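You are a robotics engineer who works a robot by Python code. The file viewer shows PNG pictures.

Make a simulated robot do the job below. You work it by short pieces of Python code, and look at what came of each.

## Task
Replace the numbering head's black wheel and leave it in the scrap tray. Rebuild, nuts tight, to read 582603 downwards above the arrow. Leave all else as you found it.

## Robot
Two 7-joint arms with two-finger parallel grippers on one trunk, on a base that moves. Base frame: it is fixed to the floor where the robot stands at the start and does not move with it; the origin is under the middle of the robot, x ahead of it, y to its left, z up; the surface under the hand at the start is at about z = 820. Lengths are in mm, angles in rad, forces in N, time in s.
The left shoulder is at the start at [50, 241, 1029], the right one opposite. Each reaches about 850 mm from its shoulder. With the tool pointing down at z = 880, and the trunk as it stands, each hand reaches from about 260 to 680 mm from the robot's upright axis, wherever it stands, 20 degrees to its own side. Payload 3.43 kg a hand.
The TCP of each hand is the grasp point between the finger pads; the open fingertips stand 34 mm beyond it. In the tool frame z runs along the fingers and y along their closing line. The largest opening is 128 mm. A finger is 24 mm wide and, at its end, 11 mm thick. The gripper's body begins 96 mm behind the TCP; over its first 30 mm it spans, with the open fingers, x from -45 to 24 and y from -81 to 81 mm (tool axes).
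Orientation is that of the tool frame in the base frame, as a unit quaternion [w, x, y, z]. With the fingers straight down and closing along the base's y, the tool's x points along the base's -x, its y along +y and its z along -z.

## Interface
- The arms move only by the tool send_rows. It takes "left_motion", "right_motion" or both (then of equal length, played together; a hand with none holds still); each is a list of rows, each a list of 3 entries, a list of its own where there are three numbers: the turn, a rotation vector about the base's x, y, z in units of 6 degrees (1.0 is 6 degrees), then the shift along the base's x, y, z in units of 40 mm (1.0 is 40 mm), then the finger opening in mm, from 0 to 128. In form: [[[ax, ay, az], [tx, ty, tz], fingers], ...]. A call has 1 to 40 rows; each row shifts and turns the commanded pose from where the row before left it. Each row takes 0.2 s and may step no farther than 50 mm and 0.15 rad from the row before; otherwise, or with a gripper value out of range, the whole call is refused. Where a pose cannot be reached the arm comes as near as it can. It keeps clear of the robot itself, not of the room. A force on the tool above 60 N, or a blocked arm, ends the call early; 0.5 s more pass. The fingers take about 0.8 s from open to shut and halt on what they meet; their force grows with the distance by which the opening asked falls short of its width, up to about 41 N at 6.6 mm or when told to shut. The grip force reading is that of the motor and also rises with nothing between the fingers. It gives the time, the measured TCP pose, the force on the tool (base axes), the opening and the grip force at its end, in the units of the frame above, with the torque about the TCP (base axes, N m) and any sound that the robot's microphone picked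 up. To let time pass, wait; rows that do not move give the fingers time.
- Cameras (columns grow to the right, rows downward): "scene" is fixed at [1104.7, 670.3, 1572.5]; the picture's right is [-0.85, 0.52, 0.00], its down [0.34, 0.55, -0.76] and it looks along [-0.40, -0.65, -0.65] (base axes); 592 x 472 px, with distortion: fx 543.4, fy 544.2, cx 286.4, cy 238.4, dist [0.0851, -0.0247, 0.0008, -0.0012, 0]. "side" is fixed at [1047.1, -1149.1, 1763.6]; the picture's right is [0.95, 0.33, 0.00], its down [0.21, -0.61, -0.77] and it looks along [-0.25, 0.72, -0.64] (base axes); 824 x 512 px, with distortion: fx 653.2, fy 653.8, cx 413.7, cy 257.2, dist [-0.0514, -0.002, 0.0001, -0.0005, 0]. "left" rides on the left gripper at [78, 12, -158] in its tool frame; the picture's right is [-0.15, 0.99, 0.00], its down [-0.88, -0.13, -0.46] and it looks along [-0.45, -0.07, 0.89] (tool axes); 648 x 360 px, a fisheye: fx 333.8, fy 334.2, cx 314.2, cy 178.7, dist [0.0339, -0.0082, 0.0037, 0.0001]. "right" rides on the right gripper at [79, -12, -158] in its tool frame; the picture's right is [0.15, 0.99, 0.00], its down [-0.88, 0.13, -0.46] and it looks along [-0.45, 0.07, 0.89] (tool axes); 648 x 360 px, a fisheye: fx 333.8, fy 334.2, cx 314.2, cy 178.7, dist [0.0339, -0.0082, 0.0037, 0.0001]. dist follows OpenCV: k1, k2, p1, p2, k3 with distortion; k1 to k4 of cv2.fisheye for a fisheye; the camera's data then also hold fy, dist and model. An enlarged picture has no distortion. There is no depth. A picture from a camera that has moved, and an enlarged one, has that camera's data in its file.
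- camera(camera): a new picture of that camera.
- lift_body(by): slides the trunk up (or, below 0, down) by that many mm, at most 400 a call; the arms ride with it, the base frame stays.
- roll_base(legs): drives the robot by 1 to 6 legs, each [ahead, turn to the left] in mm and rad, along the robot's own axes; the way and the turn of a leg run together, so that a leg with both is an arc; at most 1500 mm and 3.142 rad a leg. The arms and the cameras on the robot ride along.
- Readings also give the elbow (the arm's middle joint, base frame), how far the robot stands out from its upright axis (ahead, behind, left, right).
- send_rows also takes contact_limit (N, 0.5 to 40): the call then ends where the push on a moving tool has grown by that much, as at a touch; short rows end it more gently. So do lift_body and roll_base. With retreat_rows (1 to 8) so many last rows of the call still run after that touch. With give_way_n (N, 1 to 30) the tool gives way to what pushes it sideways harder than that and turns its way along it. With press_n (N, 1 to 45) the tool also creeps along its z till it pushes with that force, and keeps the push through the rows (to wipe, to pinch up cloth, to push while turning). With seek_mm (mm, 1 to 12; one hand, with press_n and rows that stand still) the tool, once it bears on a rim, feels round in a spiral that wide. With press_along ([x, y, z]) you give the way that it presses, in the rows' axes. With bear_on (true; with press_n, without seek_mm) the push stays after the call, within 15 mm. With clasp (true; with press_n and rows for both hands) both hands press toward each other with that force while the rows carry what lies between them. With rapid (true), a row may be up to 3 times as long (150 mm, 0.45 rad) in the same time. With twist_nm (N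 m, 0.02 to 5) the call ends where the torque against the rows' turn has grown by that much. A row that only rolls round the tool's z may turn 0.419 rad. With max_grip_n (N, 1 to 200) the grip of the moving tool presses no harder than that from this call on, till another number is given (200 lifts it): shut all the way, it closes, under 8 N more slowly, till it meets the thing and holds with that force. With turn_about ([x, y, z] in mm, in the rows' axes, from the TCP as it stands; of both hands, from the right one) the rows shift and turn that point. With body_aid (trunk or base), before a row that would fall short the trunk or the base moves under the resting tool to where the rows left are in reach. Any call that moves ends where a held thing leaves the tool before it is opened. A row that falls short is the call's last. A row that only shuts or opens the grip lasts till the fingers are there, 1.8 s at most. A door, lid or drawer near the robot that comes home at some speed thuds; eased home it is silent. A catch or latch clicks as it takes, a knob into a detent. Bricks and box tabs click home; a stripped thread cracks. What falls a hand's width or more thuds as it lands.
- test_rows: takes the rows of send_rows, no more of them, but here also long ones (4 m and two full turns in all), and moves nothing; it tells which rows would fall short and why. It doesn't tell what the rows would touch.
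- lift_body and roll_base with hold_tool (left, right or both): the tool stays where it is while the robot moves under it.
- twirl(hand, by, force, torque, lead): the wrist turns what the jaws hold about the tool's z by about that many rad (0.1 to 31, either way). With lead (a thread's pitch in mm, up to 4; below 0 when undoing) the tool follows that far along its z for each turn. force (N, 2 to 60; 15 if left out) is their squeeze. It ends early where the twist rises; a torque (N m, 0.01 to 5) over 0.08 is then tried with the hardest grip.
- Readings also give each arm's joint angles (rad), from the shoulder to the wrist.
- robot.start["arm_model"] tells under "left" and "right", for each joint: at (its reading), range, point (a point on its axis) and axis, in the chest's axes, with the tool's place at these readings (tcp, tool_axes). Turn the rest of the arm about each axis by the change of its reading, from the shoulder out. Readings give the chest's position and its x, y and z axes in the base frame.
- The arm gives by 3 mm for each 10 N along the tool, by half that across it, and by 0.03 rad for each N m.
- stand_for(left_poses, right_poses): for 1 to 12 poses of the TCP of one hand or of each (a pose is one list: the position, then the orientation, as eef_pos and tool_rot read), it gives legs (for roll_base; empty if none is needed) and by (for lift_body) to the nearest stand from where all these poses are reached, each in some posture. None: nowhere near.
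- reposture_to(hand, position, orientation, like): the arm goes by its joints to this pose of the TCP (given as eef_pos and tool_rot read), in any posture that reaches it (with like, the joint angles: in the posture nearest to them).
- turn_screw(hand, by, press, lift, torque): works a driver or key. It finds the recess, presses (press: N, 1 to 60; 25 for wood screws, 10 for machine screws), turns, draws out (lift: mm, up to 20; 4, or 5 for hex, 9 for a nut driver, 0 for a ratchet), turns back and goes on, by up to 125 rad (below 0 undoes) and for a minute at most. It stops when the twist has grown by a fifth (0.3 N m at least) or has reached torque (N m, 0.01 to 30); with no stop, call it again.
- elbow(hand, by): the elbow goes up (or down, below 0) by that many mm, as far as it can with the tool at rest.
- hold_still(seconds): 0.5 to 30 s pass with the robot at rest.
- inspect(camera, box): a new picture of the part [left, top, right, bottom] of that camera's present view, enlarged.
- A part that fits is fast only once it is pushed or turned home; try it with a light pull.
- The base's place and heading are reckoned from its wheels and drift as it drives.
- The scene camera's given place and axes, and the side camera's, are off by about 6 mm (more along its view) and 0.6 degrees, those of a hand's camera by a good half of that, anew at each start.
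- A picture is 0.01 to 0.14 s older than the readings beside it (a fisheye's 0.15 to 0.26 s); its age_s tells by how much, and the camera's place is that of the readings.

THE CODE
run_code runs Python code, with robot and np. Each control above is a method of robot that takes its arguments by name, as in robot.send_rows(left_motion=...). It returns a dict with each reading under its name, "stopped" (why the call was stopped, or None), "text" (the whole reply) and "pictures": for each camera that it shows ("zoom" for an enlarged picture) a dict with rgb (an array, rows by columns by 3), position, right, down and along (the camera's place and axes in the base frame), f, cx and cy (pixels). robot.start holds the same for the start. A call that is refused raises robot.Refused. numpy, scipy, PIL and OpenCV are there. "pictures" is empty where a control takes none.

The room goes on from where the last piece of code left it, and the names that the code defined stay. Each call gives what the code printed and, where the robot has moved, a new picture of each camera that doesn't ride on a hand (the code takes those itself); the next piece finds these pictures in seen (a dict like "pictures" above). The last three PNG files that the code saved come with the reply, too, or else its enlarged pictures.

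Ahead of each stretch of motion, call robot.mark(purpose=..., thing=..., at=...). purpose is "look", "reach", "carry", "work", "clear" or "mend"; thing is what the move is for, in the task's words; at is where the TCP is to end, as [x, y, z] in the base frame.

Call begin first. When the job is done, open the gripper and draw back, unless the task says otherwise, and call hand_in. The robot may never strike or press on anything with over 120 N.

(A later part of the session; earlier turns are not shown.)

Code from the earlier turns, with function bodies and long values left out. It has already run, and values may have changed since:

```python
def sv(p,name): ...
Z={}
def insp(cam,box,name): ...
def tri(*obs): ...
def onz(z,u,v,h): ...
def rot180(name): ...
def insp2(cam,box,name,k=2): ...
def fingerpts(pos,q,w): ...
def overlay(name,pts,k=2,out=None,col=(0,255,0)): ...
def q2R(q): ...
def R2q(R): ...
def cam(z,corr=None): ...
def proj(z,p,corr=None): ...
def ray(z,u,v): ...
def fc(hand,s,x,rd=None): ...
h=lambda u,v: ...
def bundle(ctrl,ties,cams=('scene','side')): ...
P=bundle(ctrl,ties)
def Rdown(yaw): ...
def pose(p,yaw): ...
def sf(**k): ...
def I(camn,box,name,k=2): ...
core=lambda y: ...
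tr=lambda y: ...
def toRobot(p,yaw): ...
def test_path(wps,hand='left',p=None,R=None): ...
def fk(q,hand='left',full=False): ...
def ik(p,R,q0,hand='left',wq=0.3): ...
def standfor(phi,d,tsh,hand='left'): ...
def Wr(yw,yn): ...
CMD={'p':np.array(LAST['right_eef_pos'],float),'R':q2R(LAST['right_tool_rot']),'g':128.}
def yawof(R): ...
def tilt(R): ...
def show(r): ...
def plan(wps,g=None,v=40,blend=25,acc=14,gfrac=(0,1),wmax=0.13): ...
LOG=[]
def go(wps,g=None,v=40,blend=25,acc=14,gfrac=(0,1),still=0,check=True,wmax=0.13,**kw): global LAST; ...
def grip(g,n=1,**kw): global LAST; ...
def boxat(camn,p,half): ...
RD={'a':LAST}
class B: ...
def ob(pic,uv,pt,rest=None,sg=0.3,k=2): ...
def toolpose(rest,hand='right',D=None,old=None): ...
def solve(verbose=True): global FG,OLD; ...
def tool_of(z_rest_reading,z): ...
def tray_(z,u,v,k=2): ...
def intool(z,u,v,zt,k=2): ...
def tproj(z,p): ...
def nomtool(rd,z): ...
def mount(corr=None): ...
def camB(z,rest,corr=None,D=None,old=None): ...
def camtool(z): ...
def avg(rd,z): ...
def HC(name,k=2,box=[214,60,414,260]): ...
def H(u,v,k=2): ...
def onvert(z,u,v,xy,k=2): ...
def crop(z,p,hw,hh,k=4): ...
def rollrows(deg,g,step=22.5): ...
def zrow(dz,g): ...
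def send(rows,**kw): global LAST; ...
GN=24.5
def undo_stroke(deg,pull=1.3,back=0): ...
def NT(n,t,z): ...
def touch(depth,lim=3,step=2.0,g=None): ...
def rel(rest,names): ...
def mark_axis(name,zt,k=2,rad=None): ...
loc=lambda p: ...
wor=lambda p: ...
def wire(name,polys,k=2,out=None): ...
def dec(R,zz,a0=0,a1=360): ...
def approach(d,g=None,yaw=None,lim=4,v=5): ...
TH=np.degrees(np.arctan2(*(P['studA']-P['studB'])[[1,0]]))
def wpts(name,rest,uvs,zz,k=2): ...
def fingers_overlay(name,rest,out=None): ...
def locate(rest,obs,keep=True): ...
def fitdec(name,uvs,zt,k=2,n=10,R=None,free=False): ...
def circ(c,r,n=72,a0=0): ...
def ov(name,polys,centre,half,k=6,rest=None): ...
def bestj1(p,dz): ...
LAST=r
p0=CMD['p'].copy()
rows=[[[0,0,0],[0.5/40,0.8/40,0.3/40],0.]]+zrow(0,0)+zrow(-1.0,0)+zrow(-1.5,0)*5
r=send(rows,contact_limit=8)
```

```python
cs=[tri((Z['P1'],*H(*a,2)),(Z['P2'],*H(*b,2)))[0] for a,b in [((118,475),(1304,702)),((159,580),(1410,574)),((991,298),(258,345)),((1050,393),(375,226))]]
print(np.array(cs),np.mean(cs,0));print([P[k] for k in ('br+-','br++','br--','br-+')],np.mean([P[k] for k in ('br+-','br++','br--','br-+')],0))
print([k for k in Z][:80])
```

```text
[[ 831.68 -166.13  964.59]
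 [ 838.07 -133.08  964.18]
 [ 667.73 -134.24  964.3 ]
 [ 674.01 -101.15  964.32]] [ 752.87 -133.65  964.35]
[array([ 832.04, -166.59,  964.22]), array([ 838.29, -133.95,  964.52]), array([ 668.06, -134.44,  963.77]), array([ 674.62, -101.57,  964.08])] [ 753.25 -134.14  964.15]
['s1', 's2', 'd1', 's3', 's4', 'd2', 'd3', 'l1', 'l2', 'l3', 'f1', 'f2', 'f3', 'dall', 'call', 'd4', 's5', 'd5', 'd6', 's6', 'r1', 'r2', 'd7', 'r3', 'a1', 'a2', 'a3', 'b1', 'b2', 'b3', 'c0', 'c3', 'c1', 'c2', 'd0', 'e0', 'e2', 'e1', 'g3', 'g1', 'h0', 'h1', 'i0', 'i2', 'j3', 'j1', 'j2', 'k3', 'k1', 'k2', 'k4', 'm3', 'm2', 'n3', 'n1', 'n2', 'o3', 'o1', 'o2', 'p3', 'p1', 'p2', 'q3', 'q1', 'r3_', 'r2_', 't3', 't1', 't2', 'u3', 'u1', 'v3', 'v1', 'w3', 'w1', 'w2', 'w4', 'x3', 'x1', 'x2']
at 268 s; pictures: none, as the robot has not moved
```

```python
robot.mark(purpose='clear',thing='bridge',at=[754,-134,1025])
r=send([[[0,0,0],[0,-0.5/40,-0.4/40],0.]]+zrow(0,44)*2)
robot.mark(purpose='reach',thing='near nut',at=[662.4,-240.2,868])
p0=CMD['p'].copy()
r=go([((p0[0],p0[1],1035),TH),((700,-235,1030),40),((666.0,-240.4,985),72),((666.0,-240.4,900),79.5)],g=42,gfrac=(0.4,0.8),still=3,blend=28,v=36)
RD['Q']=avg(LAST,HC('Q3'))
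I('scene',boxat('scene',[753,-134,955],45),'Q1');I('side',boxat('side',[662,-240,870],36),'Q2')
```

```text
t 269.1 stop None pos [ 754.1 -132.9  991.3] d [-3.85  1.4  -1.7 ] yaw -11.0 tilt [ 0.42 -0.39] F [-0.2, -0.1, 0.2] T [0.03, 0.0, -0.01] w 43.8 gf 0.0 q [-0.38  2.04  0.14  1.48  2.04 -1.34  0.88]
    right_mean force: [0.25, -0.02, 0.19] | right joints allow a turn about the tool's z of: [2.443, -3.84]
t 273.4 stop None pos [ 661.8 -239.9  897.8] d [-4.2  0.5 -2.2] yaw 79.6 tilt [0.19 0.31] F [-0.4, 0.4, -0.6] T [0.01, 0.03, -0.01] w 41.9 gf 0.1 q [ 0.64  1.94 -1.    1.87  1.78 -1.19 -0.7 ]
    right_mean force: [0.11, -0.3, -0.14] | right joints allow a turn about the tool's z of: [4.363, -2.269]
at 273 s; pictures: scene, side, Q3.png, Q1.png, Q2.png
```

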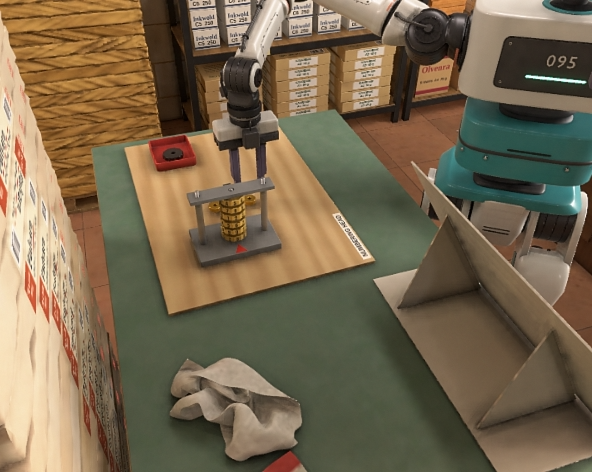

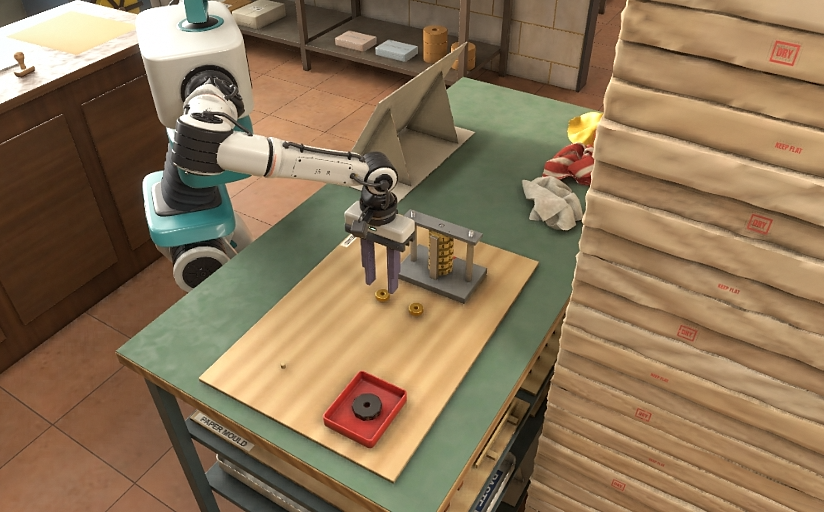

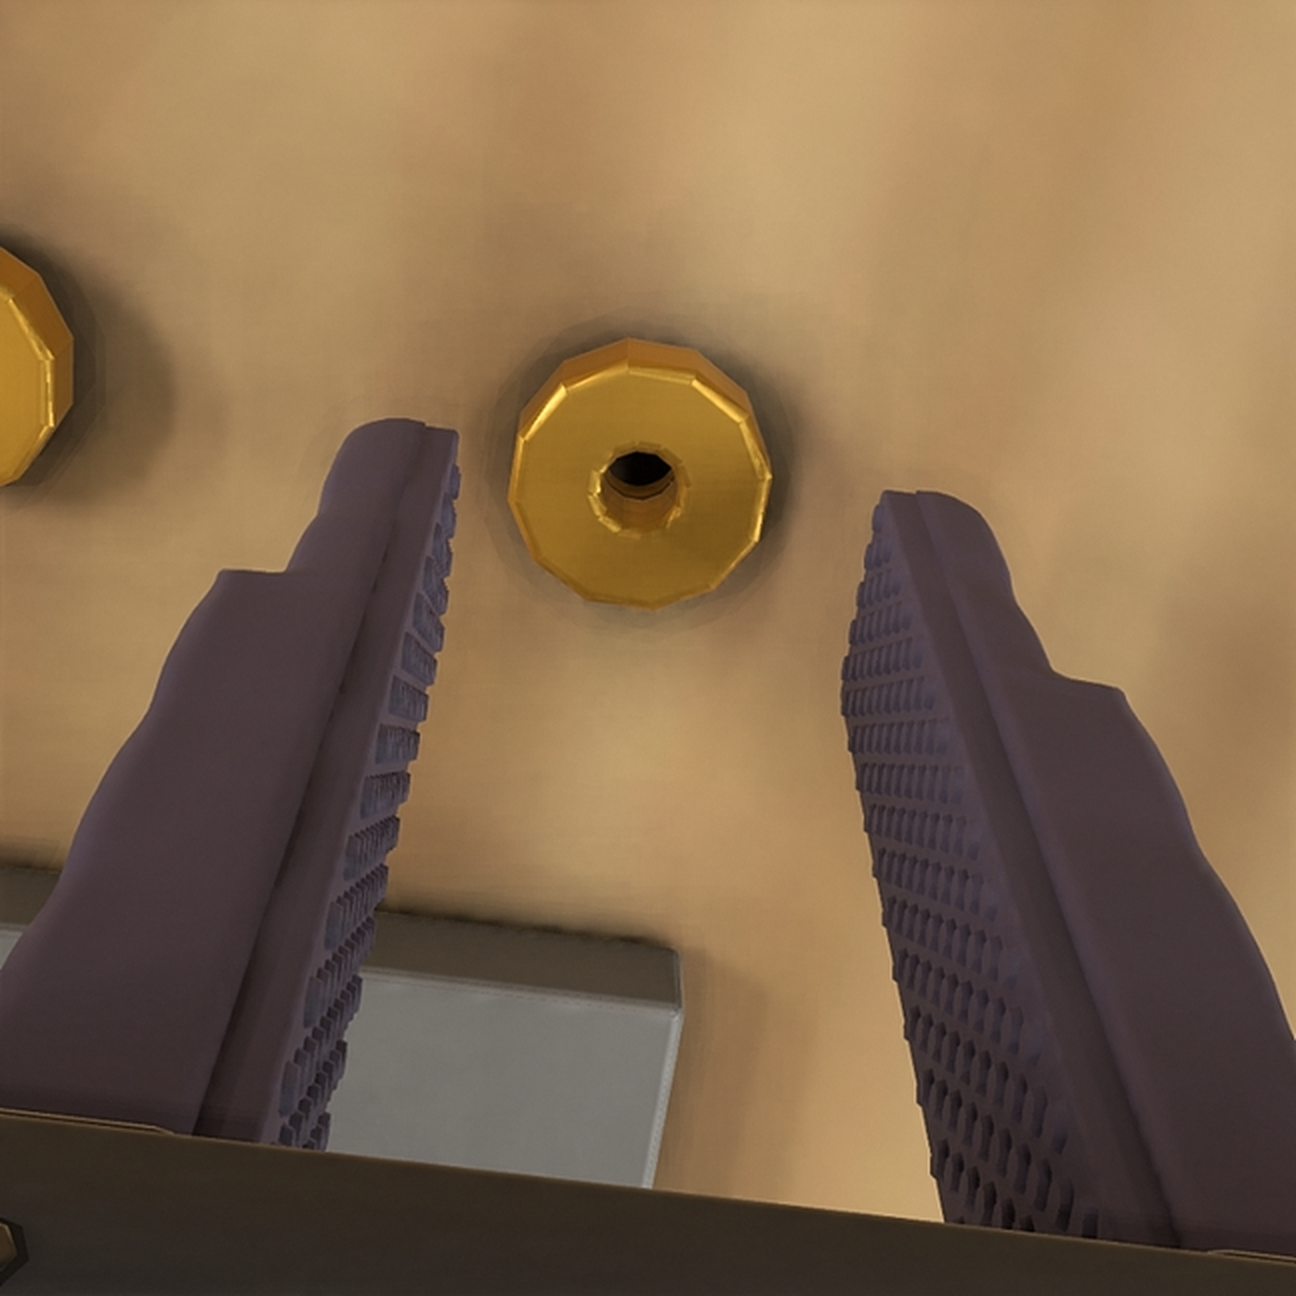

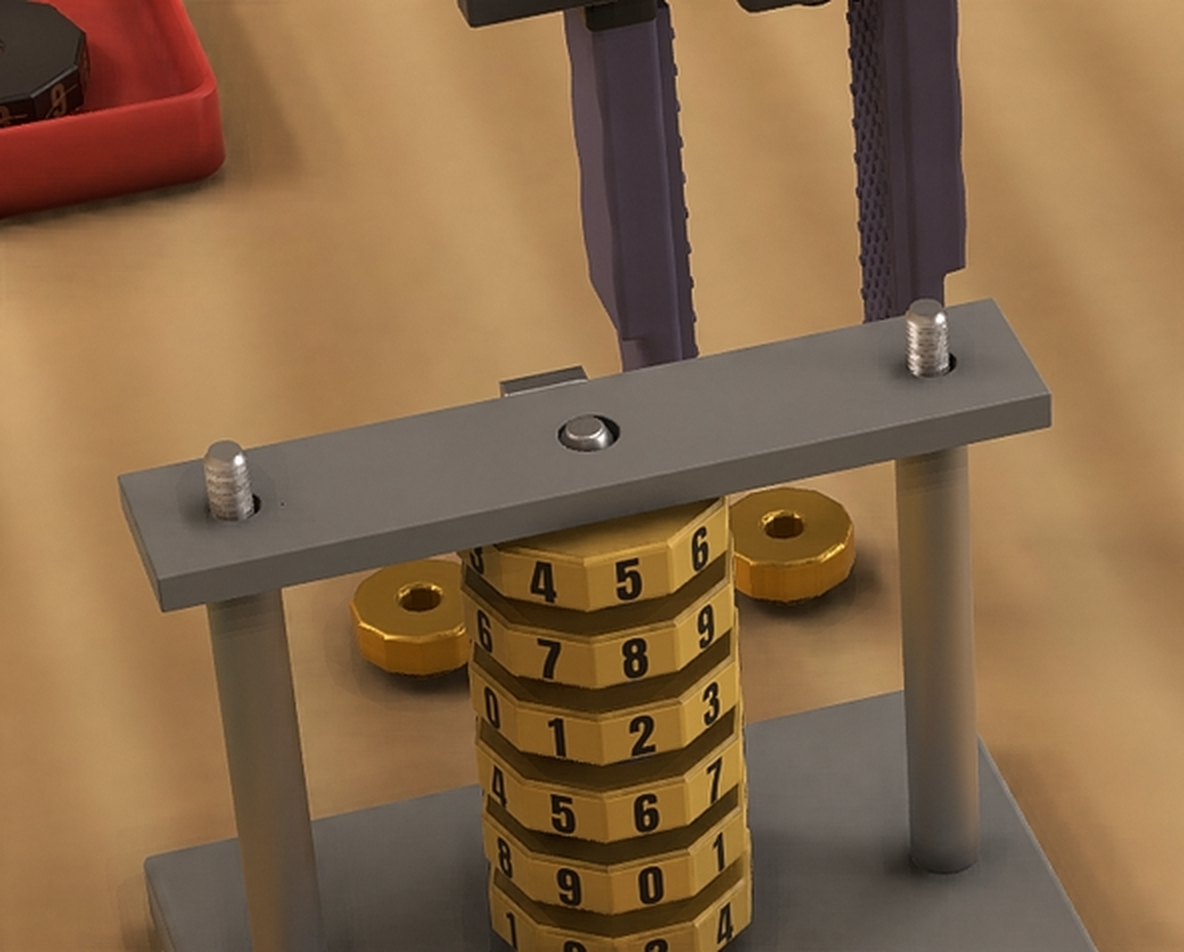

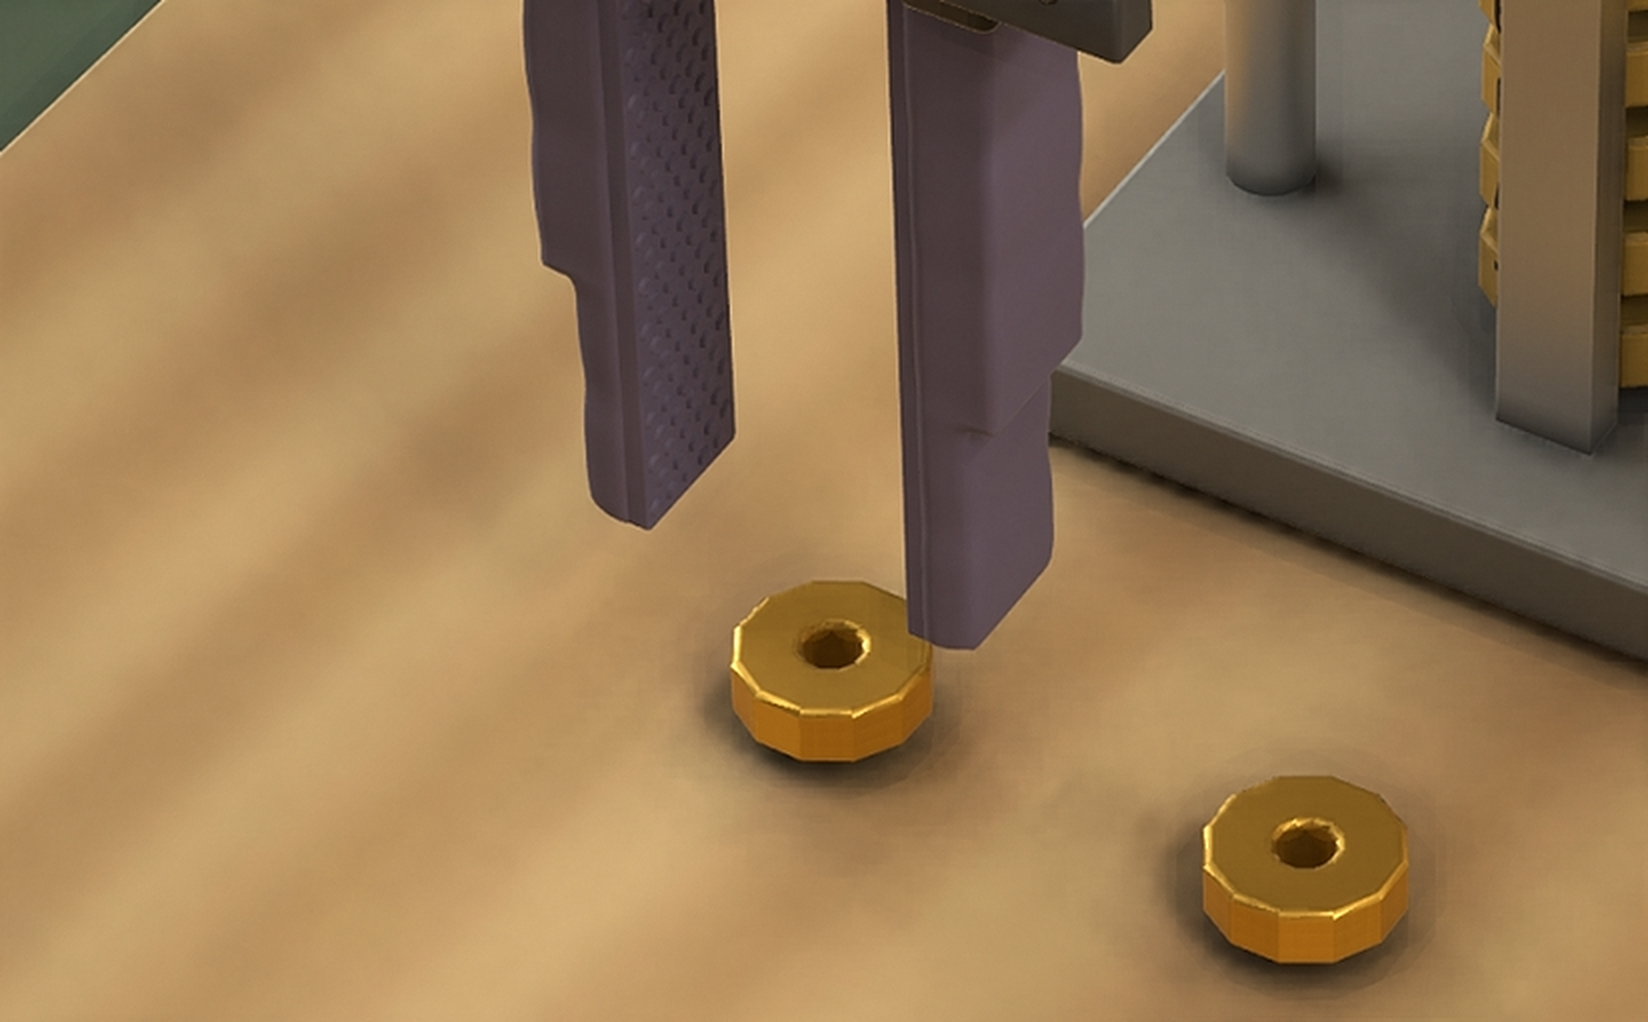

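```python
uv=[(628,362),(695,372),(748,414),(772,478),(760,541),(716,589),(652,609),(587,601),(534,561),(509,500),(521,436),(564,385)]
for zt in (52.5,54.5):
    x=fitdec('Q3',uv,zt+0.5,n=12);print(intool(Z['Q3'],638,489,zt))
locate('Q',[('Q2',(650,529),(1,1)),('Q2',(734,436),(1,-1)),('Q2',(909,631),(-1,1))],keep=False)
P['pB']=np.array([662.39,-240.21,845.5]);p2,R2=rel('Q',['pB'])
```

```text
centre [ 1.43 -1.83] vertex angle -13.609361956403832 R 14.663712764530423 z 53.0 rms 0.1100910348719754
[ 1.58 -2.14 52.5 ]
centre [ 0.74 -1.74] vertex angle -13.60936195712894 R 14.799685107230859 z 55.0 rms 0.11111093238745612
[ 0.9  -2.05 54.5 ]
res mm [-0.07 -0.02 -0.12  0.03  0.28  0.07]
true tool [ 660.85 -238.85  898.35] yaw 79.7 [0.22 0.34] cmd [ 666.  -240.4  900. ]
pB [ 662.39 -240.21  845.5 ] in tool [ 1.2  -2.1  52.83] minus tool [  1.54  -1.36 -52.85]
at 273 s; pictures: none, as the robot has not moved
```

```python
r=approach((1.7,-1.3,-30.3),yaw=78.2,lim=4,v=5)
r=send(zrow(0,GN)*4)
RD['R']=avg(LAST,HC('R3'))
print([(np.round(c['p'],1).tolist(),round(float(yawof(c['R'])),1),l['right_eef_pos']) for c,l in LOG if c['p'][2]>990 and c['p'][1]>-160])
```

```text
t 275.3 stop None pos [ 664.6 -242.6  867.8] d [-3.1 -0.9 -1.9] yaw 78.2 tilt [0.21 0.47] F [-1.1, -0.9, -0.7] T [0.01, 0.01, 0.0] w 41.9 gf 0.1 q [ 0.62  1.9  -1.05  1.84  1.75 -1.12 -0.68]
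    right joints allow a turn about the tool's z of: [3.665, -2.269]
t 276.7 stop None pos [ 664.6 -242.5  867.4] d [-3.1 -0.8 -2.3] yaw 78.2 tilt [0.12 0.39] F [0.0, -0.1, 0.0] T [0.02, 0.02, -0.04] w 28.2 gf 24.9 q [ 0.62  1.9  -1.05  1.84  1.75 -1.12 -0.67]
    right_mean force: [-0.17, -0.16, 0.19] | right joints allow a turn about the tool's z of: [3.665, -2.269]
[([690.0, -121.0, 1050.0], 41.0, [687.7, -120.1, 1048.2]), ([690.9, -122.2, 1003.6], 49.5, [689.3, -121.0, 1002.9]), ([689.5, -122.4, 1001.6], 49.5, [689.4, -121.0, 1002.1]), ([817.5, -146.5, 1030.0], -110.0, [813.3, -146.4, 1030.4]), ([820.9, -147.6, 1001.6], -130.8, [819.0, -147.0, 1001.5]), ([755.0, -134.5, 1018.0], -10.9, [754.7, -134.6, 1019.3]), ([754.8, -134.3, 1008.0], 61.1, [752.7, -132.1, 1010.0]), ([756.2, -134.6, 1008.0], 61.0, [755.5, -133.6, 1009.6]), ([756.3, -134.8, 1009.0], 61.0, [753.7, -135.0, 1009.8]), ([756.3, -134.7, 1017.0], -11.0, [755.5, -134.8, 1016.2])]
at 277 s; pictures: scene, side, R3.png
```

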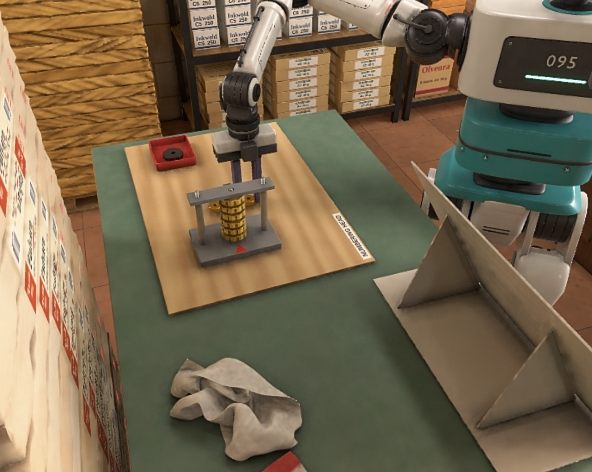

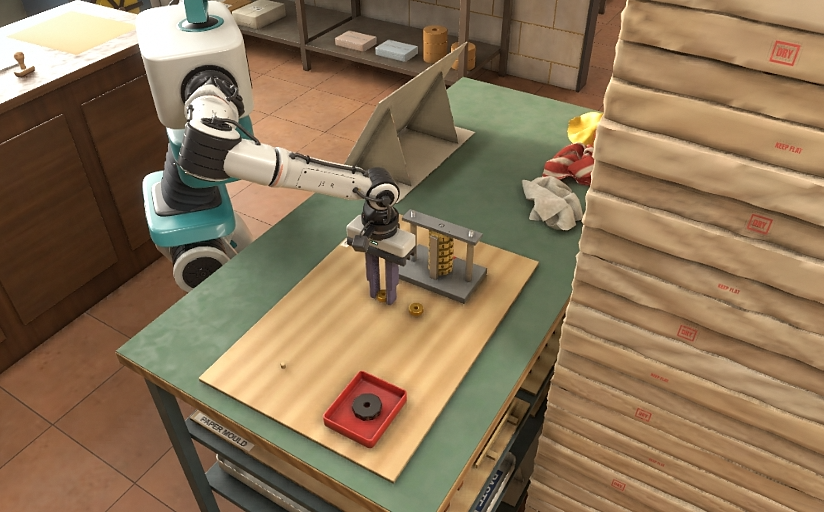

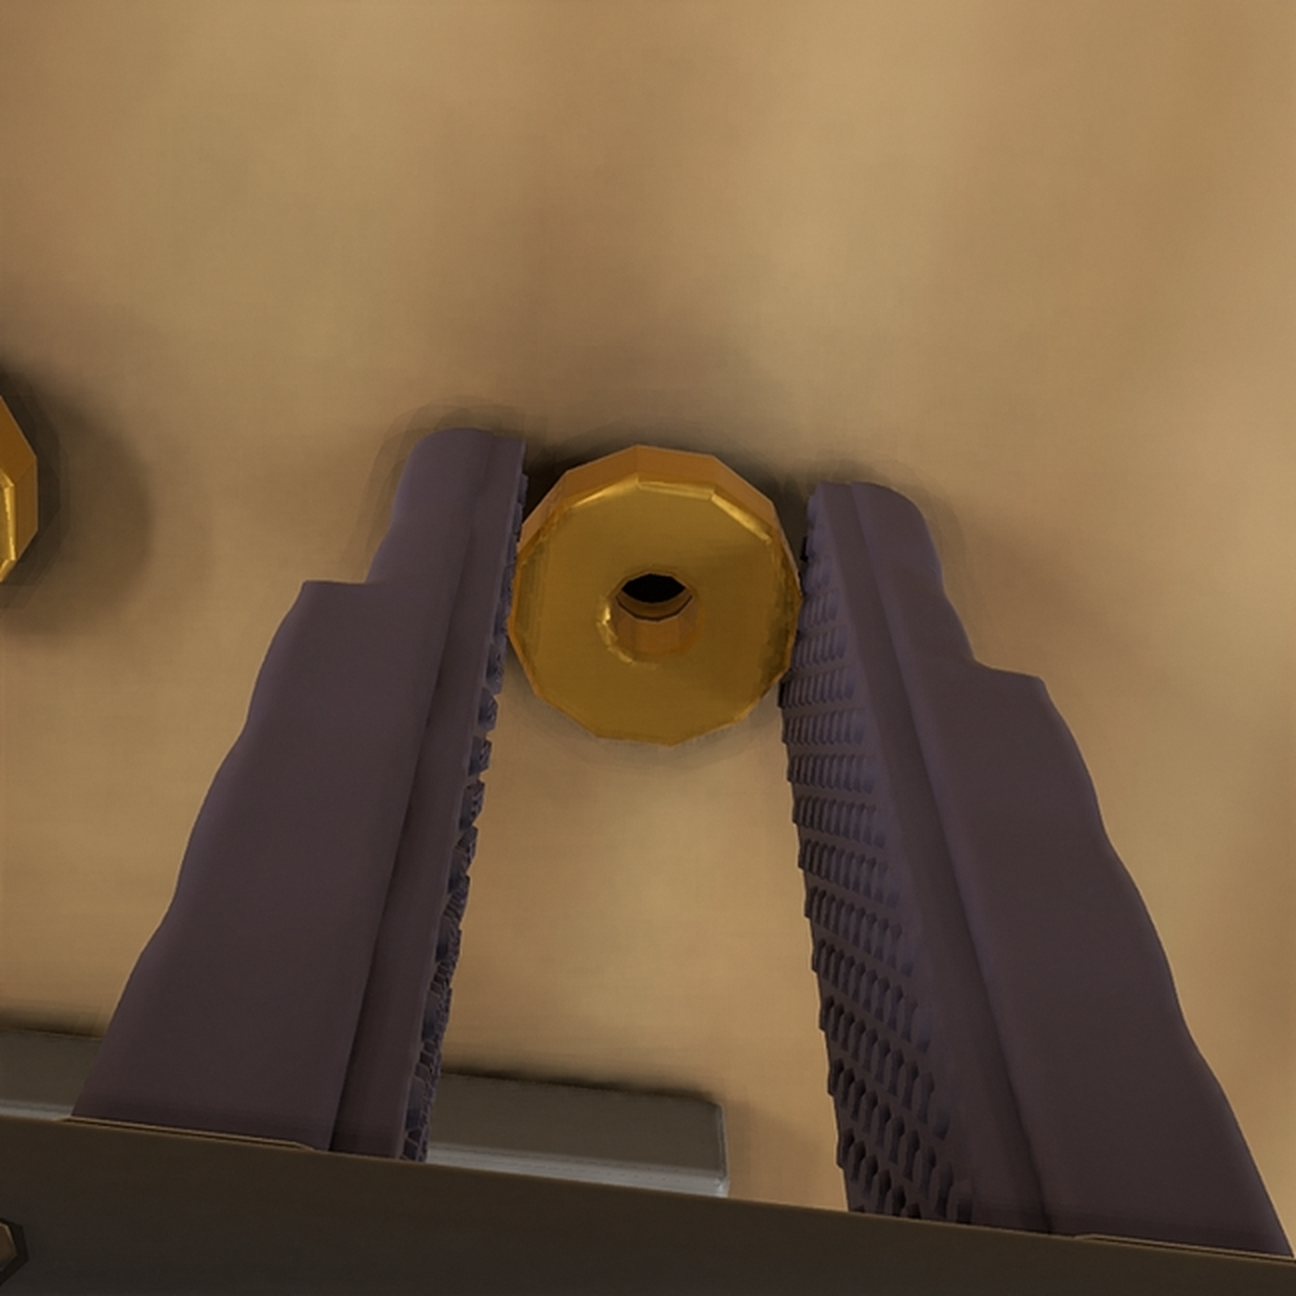

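```python
uv=[(638,473),(714,484),(774,532),(801,602),(787,672),(739,724),(669,746),(596,738),(537,694),(509,629),(522,556),(567,499)]
x=fitdec('R3',uv,22.8,n=12);print(intool(Z['R3'],651,615,22.3))
robot.mark(purpose='carry',thing='near nut',at=[688.5,-121.8,1007])
p0=CMD['p'].copy()
r=go([((p0[0],p0[1],915),78.2),((672,-215,1030),130),((690.5,-122.2,1045),185),((690.5,-122.2,1021.5),192)],still=3,blend=25,v=36,wmax=0.14)
RD['S']=avg(LAST,HC('S3'))
I('scene',boxat('scene',[688.5,-122,985],25),'S1');I('side',boxat('side',[688.5,-122,985],20),'S2')
```

```text
centre [-0.97 -0.04] vertex angle -14.086154282326099 R 14.620779753018516 z 22.8 rms 0.15771919625058384
[-0.84 -0.41 22.3 ]
t 281.1 stop None pos [ 687.5 -123.2 1021. ] d [-3.  -1.  -0.5] yaw -168.1 tilt [-0.13  0.1 ] F [0.1, 0.4, -0.2] T [-0.03, 0.0, -0.02] w 28.2 gf 25.1 q [ 1.12  1.45 -0.76  1.75  1.58 -1.94 -2.35]
    right_mean force: [0.34, 0.35, -0.61] | right joints allow a turn about the tool's z of: [5.236, -0.524]
at 281 s; pictures: scene, side, S3.png, S1.png, S2.png
```

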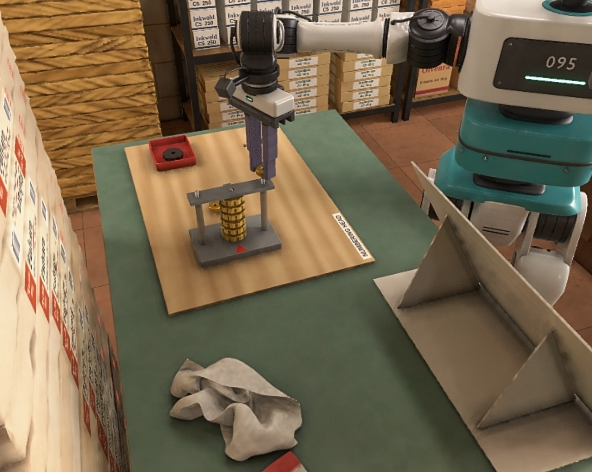

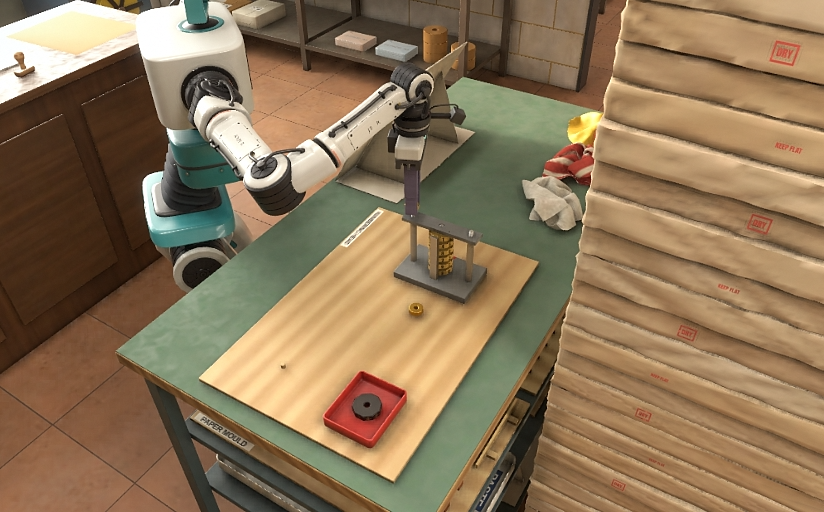

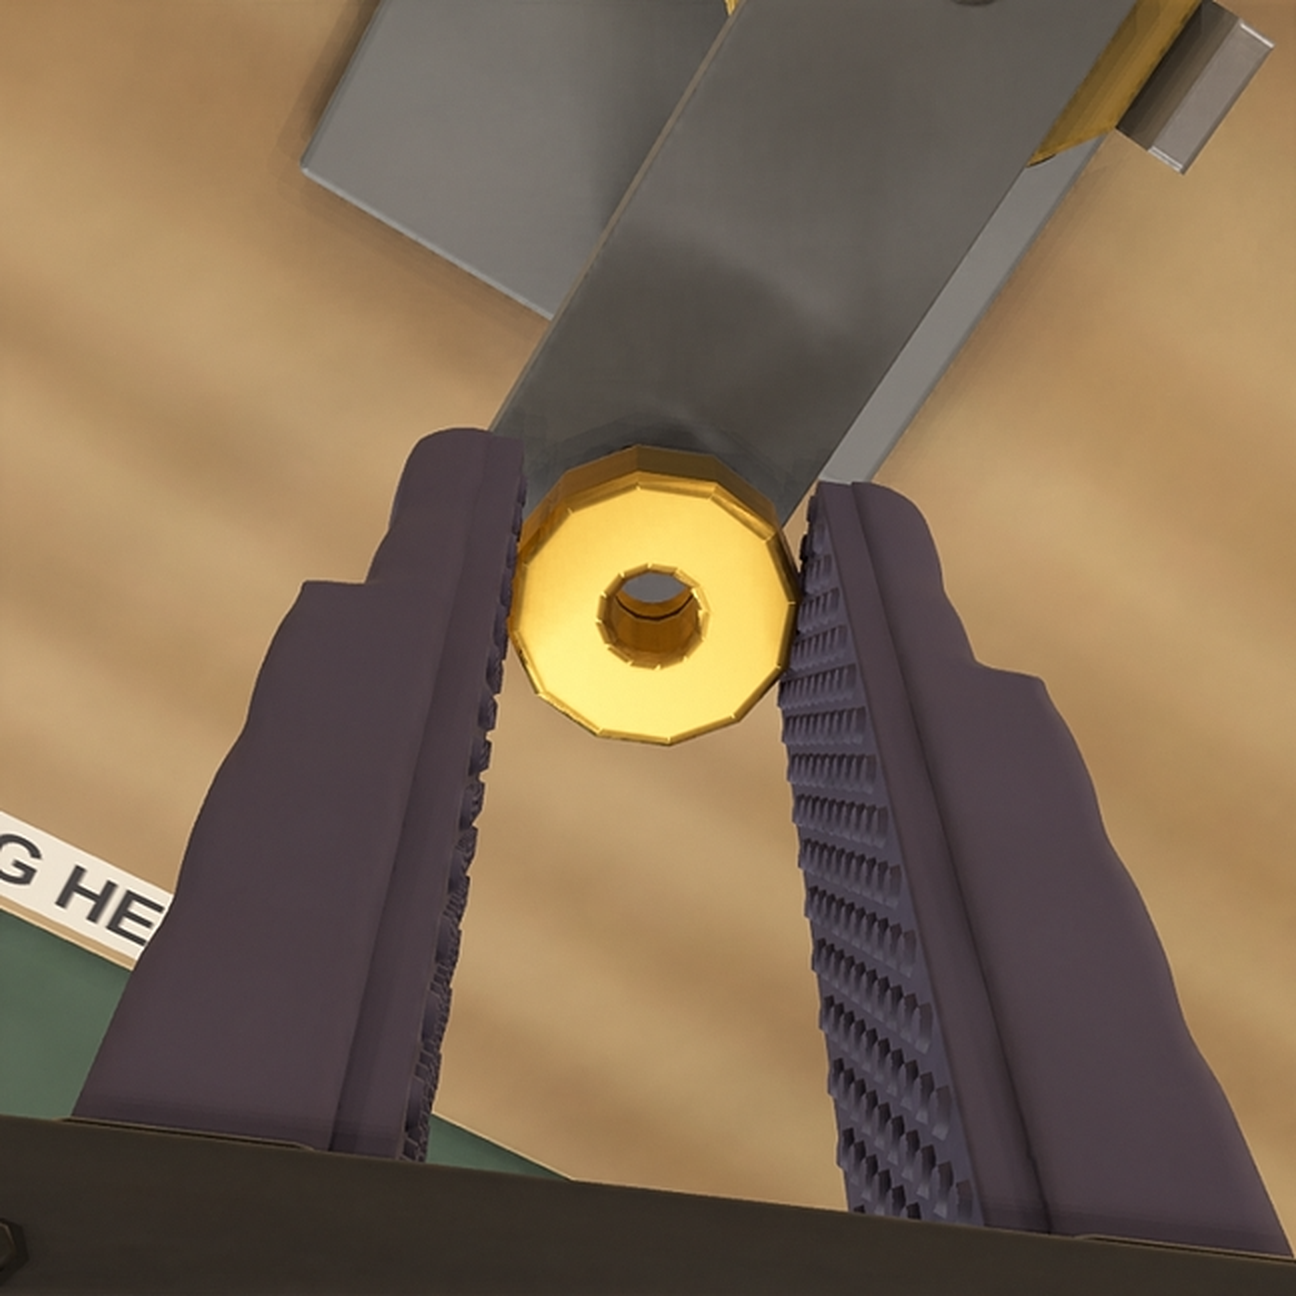

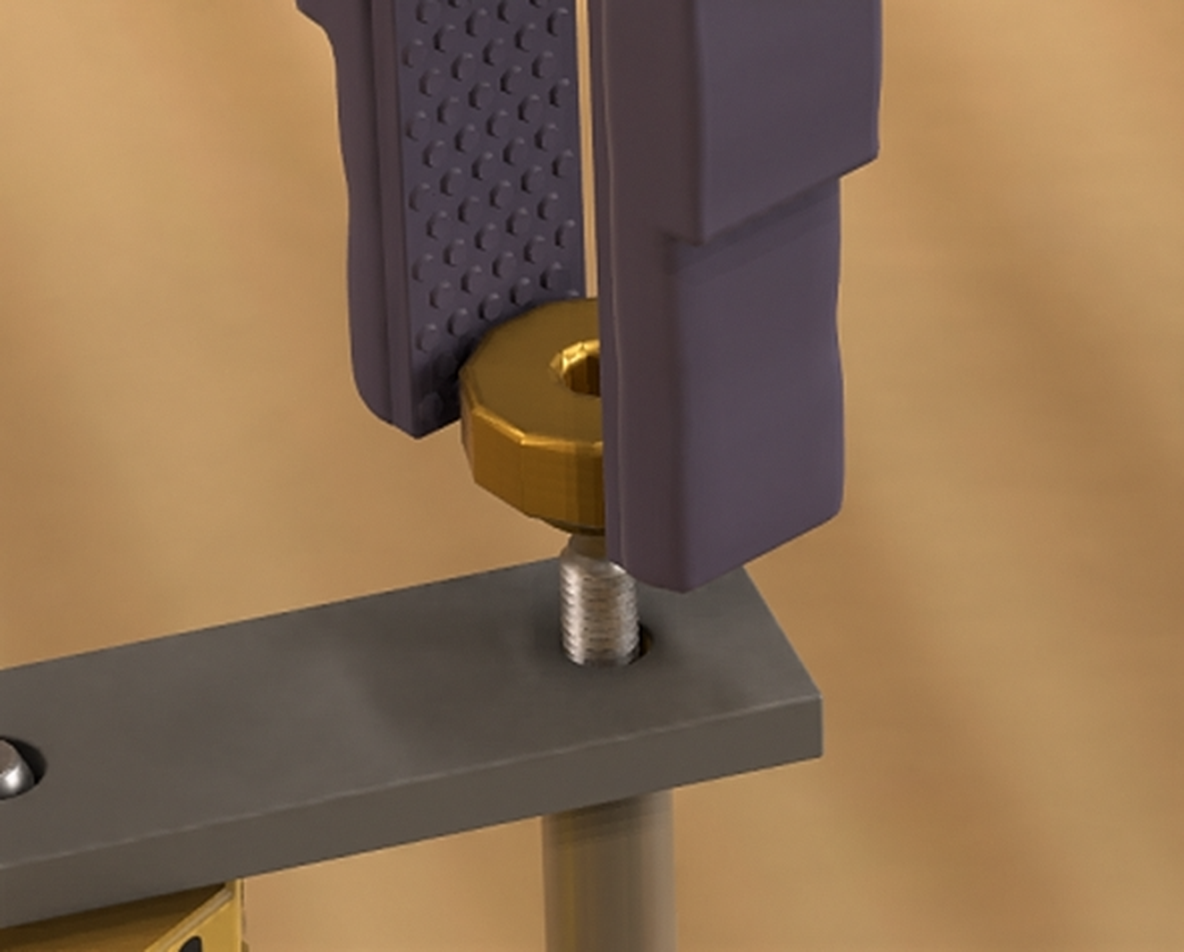

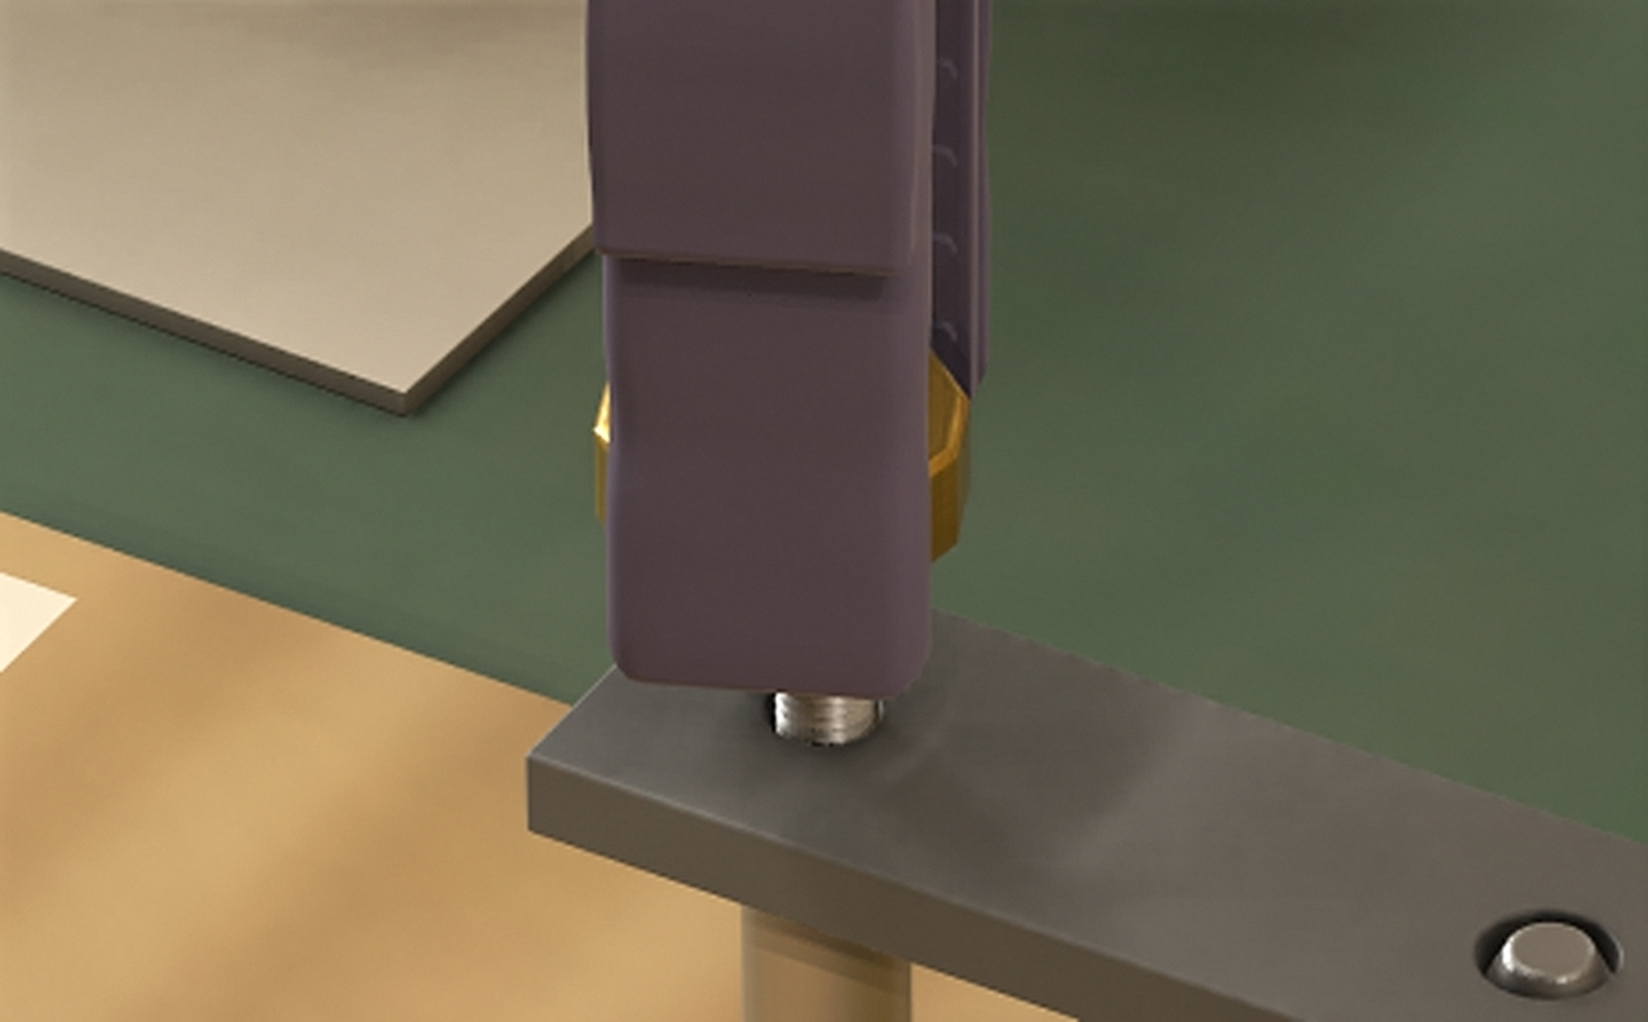

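```python
print(LAST['right_elbow'] if 'right_elbow' in LAST else [k for k in LAST])
locate('S',[('S3',(302,168),'b-+'),('S3',(1275,45),'k+'),('S3',(1186,175),'k-'),('S1',(417,438),(1,1))],keep=False)
p2,R2=rel('S',['studB'])
NUT=np.array([-0.9,-0.15,22.3]);print('nut',p2+R2@NUT)
print(tri((Z['S1'],*H(597,367,2)),(Z['S2'],*H(783,415,2))))
for n in ('S1','S2'):
    for zz in (964.3,976.6,998.5): print(n,zz,(np.array(proj(Z[n],np.array([688.26,-121.83,zz])))+.5)*2-.5)
```

```text
[518.9, -347.9, 1149.6]
res mm [-0.04  0.02  0.29  0.02 -0.38  0.06  0.11 -0.01]
true tool [ 687.36 -122.55 1020.34] yaw -168.1 [-0.14  0.15] cmd [ 690.5 -122.2 1021.5]
studB [ 688.63 -121.69  976.57] in tool [ 1.55 -0.67 43.76] minus tool [  1.27   0.86 -43.76]
nut [ 686.39 -122.65  998.04]
(array([ 686.04, -124.45,  995.46]), [0.01, 0.01])
S1 964.3 [600.1  640.16]
S1 976.6 [596.29 540.7 ]
S1 998.5 [589.37 359.89]
S2 964.3 [821.89 719.73]
S2 976.6 [821.24 595.42]
S2 998.5 [820.07 370.41]
at 281 s; pictures: none, as the robot has not moved
```

```python
p0=CMD['p'].copy();dxy=np.array([2.4,1.2])
rows=[[[0,0,0],[dxy[0]*.6/40,dxy[1]*.6/40,-1/40],GN],[[0,0,0],[dxy[0]*.4/40,dxy[1]*.4/40,-1.5/40],GN]]+zrow(-1.5,GN)*10
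r=send(rows,contact_limit=4)
if r['stopped']: CMD['p']=np.array([p0[0]+dxy[0],p0[1]+dxy[1],r['right_eef_pos'][2]+0.3])
I('scene',boxat('scene',[688.5,-122,985],25),'T1');I('side',boxat('side',[688.5,-122,985],20),'T2');RD['T']=avg(LAST,HC('T3'))
```

```text
t 283.6 stop stopped in row 10 (right hand): the force on the tool changed by as much as was asked; the commanded pose now lies on the row's line, as far along as the tool got pos [ 690.1 -121.4 1009.4] d [ -0.4   0.8 -12.1] yaw -168.2 tilt [-0.23 -0.02] F [-0.3, -0.5, -0.7] T [-0.04, -0.06, 0.0] w 28.2 gf 24.4 q [ 1.1   1.45 -0.77  1.75  1.57 -1.91 -2.36]
    right joints allow a turn about the tool's z of: [5.236, -0.524] | stopped in row 10 (right hand): the force on the tool changed by as much as was asked; the commanded pose now lies on the row's line, as far along as the tool got
at 284 s; pictures: scene, side, T1.png, T2.png, T3.png
```

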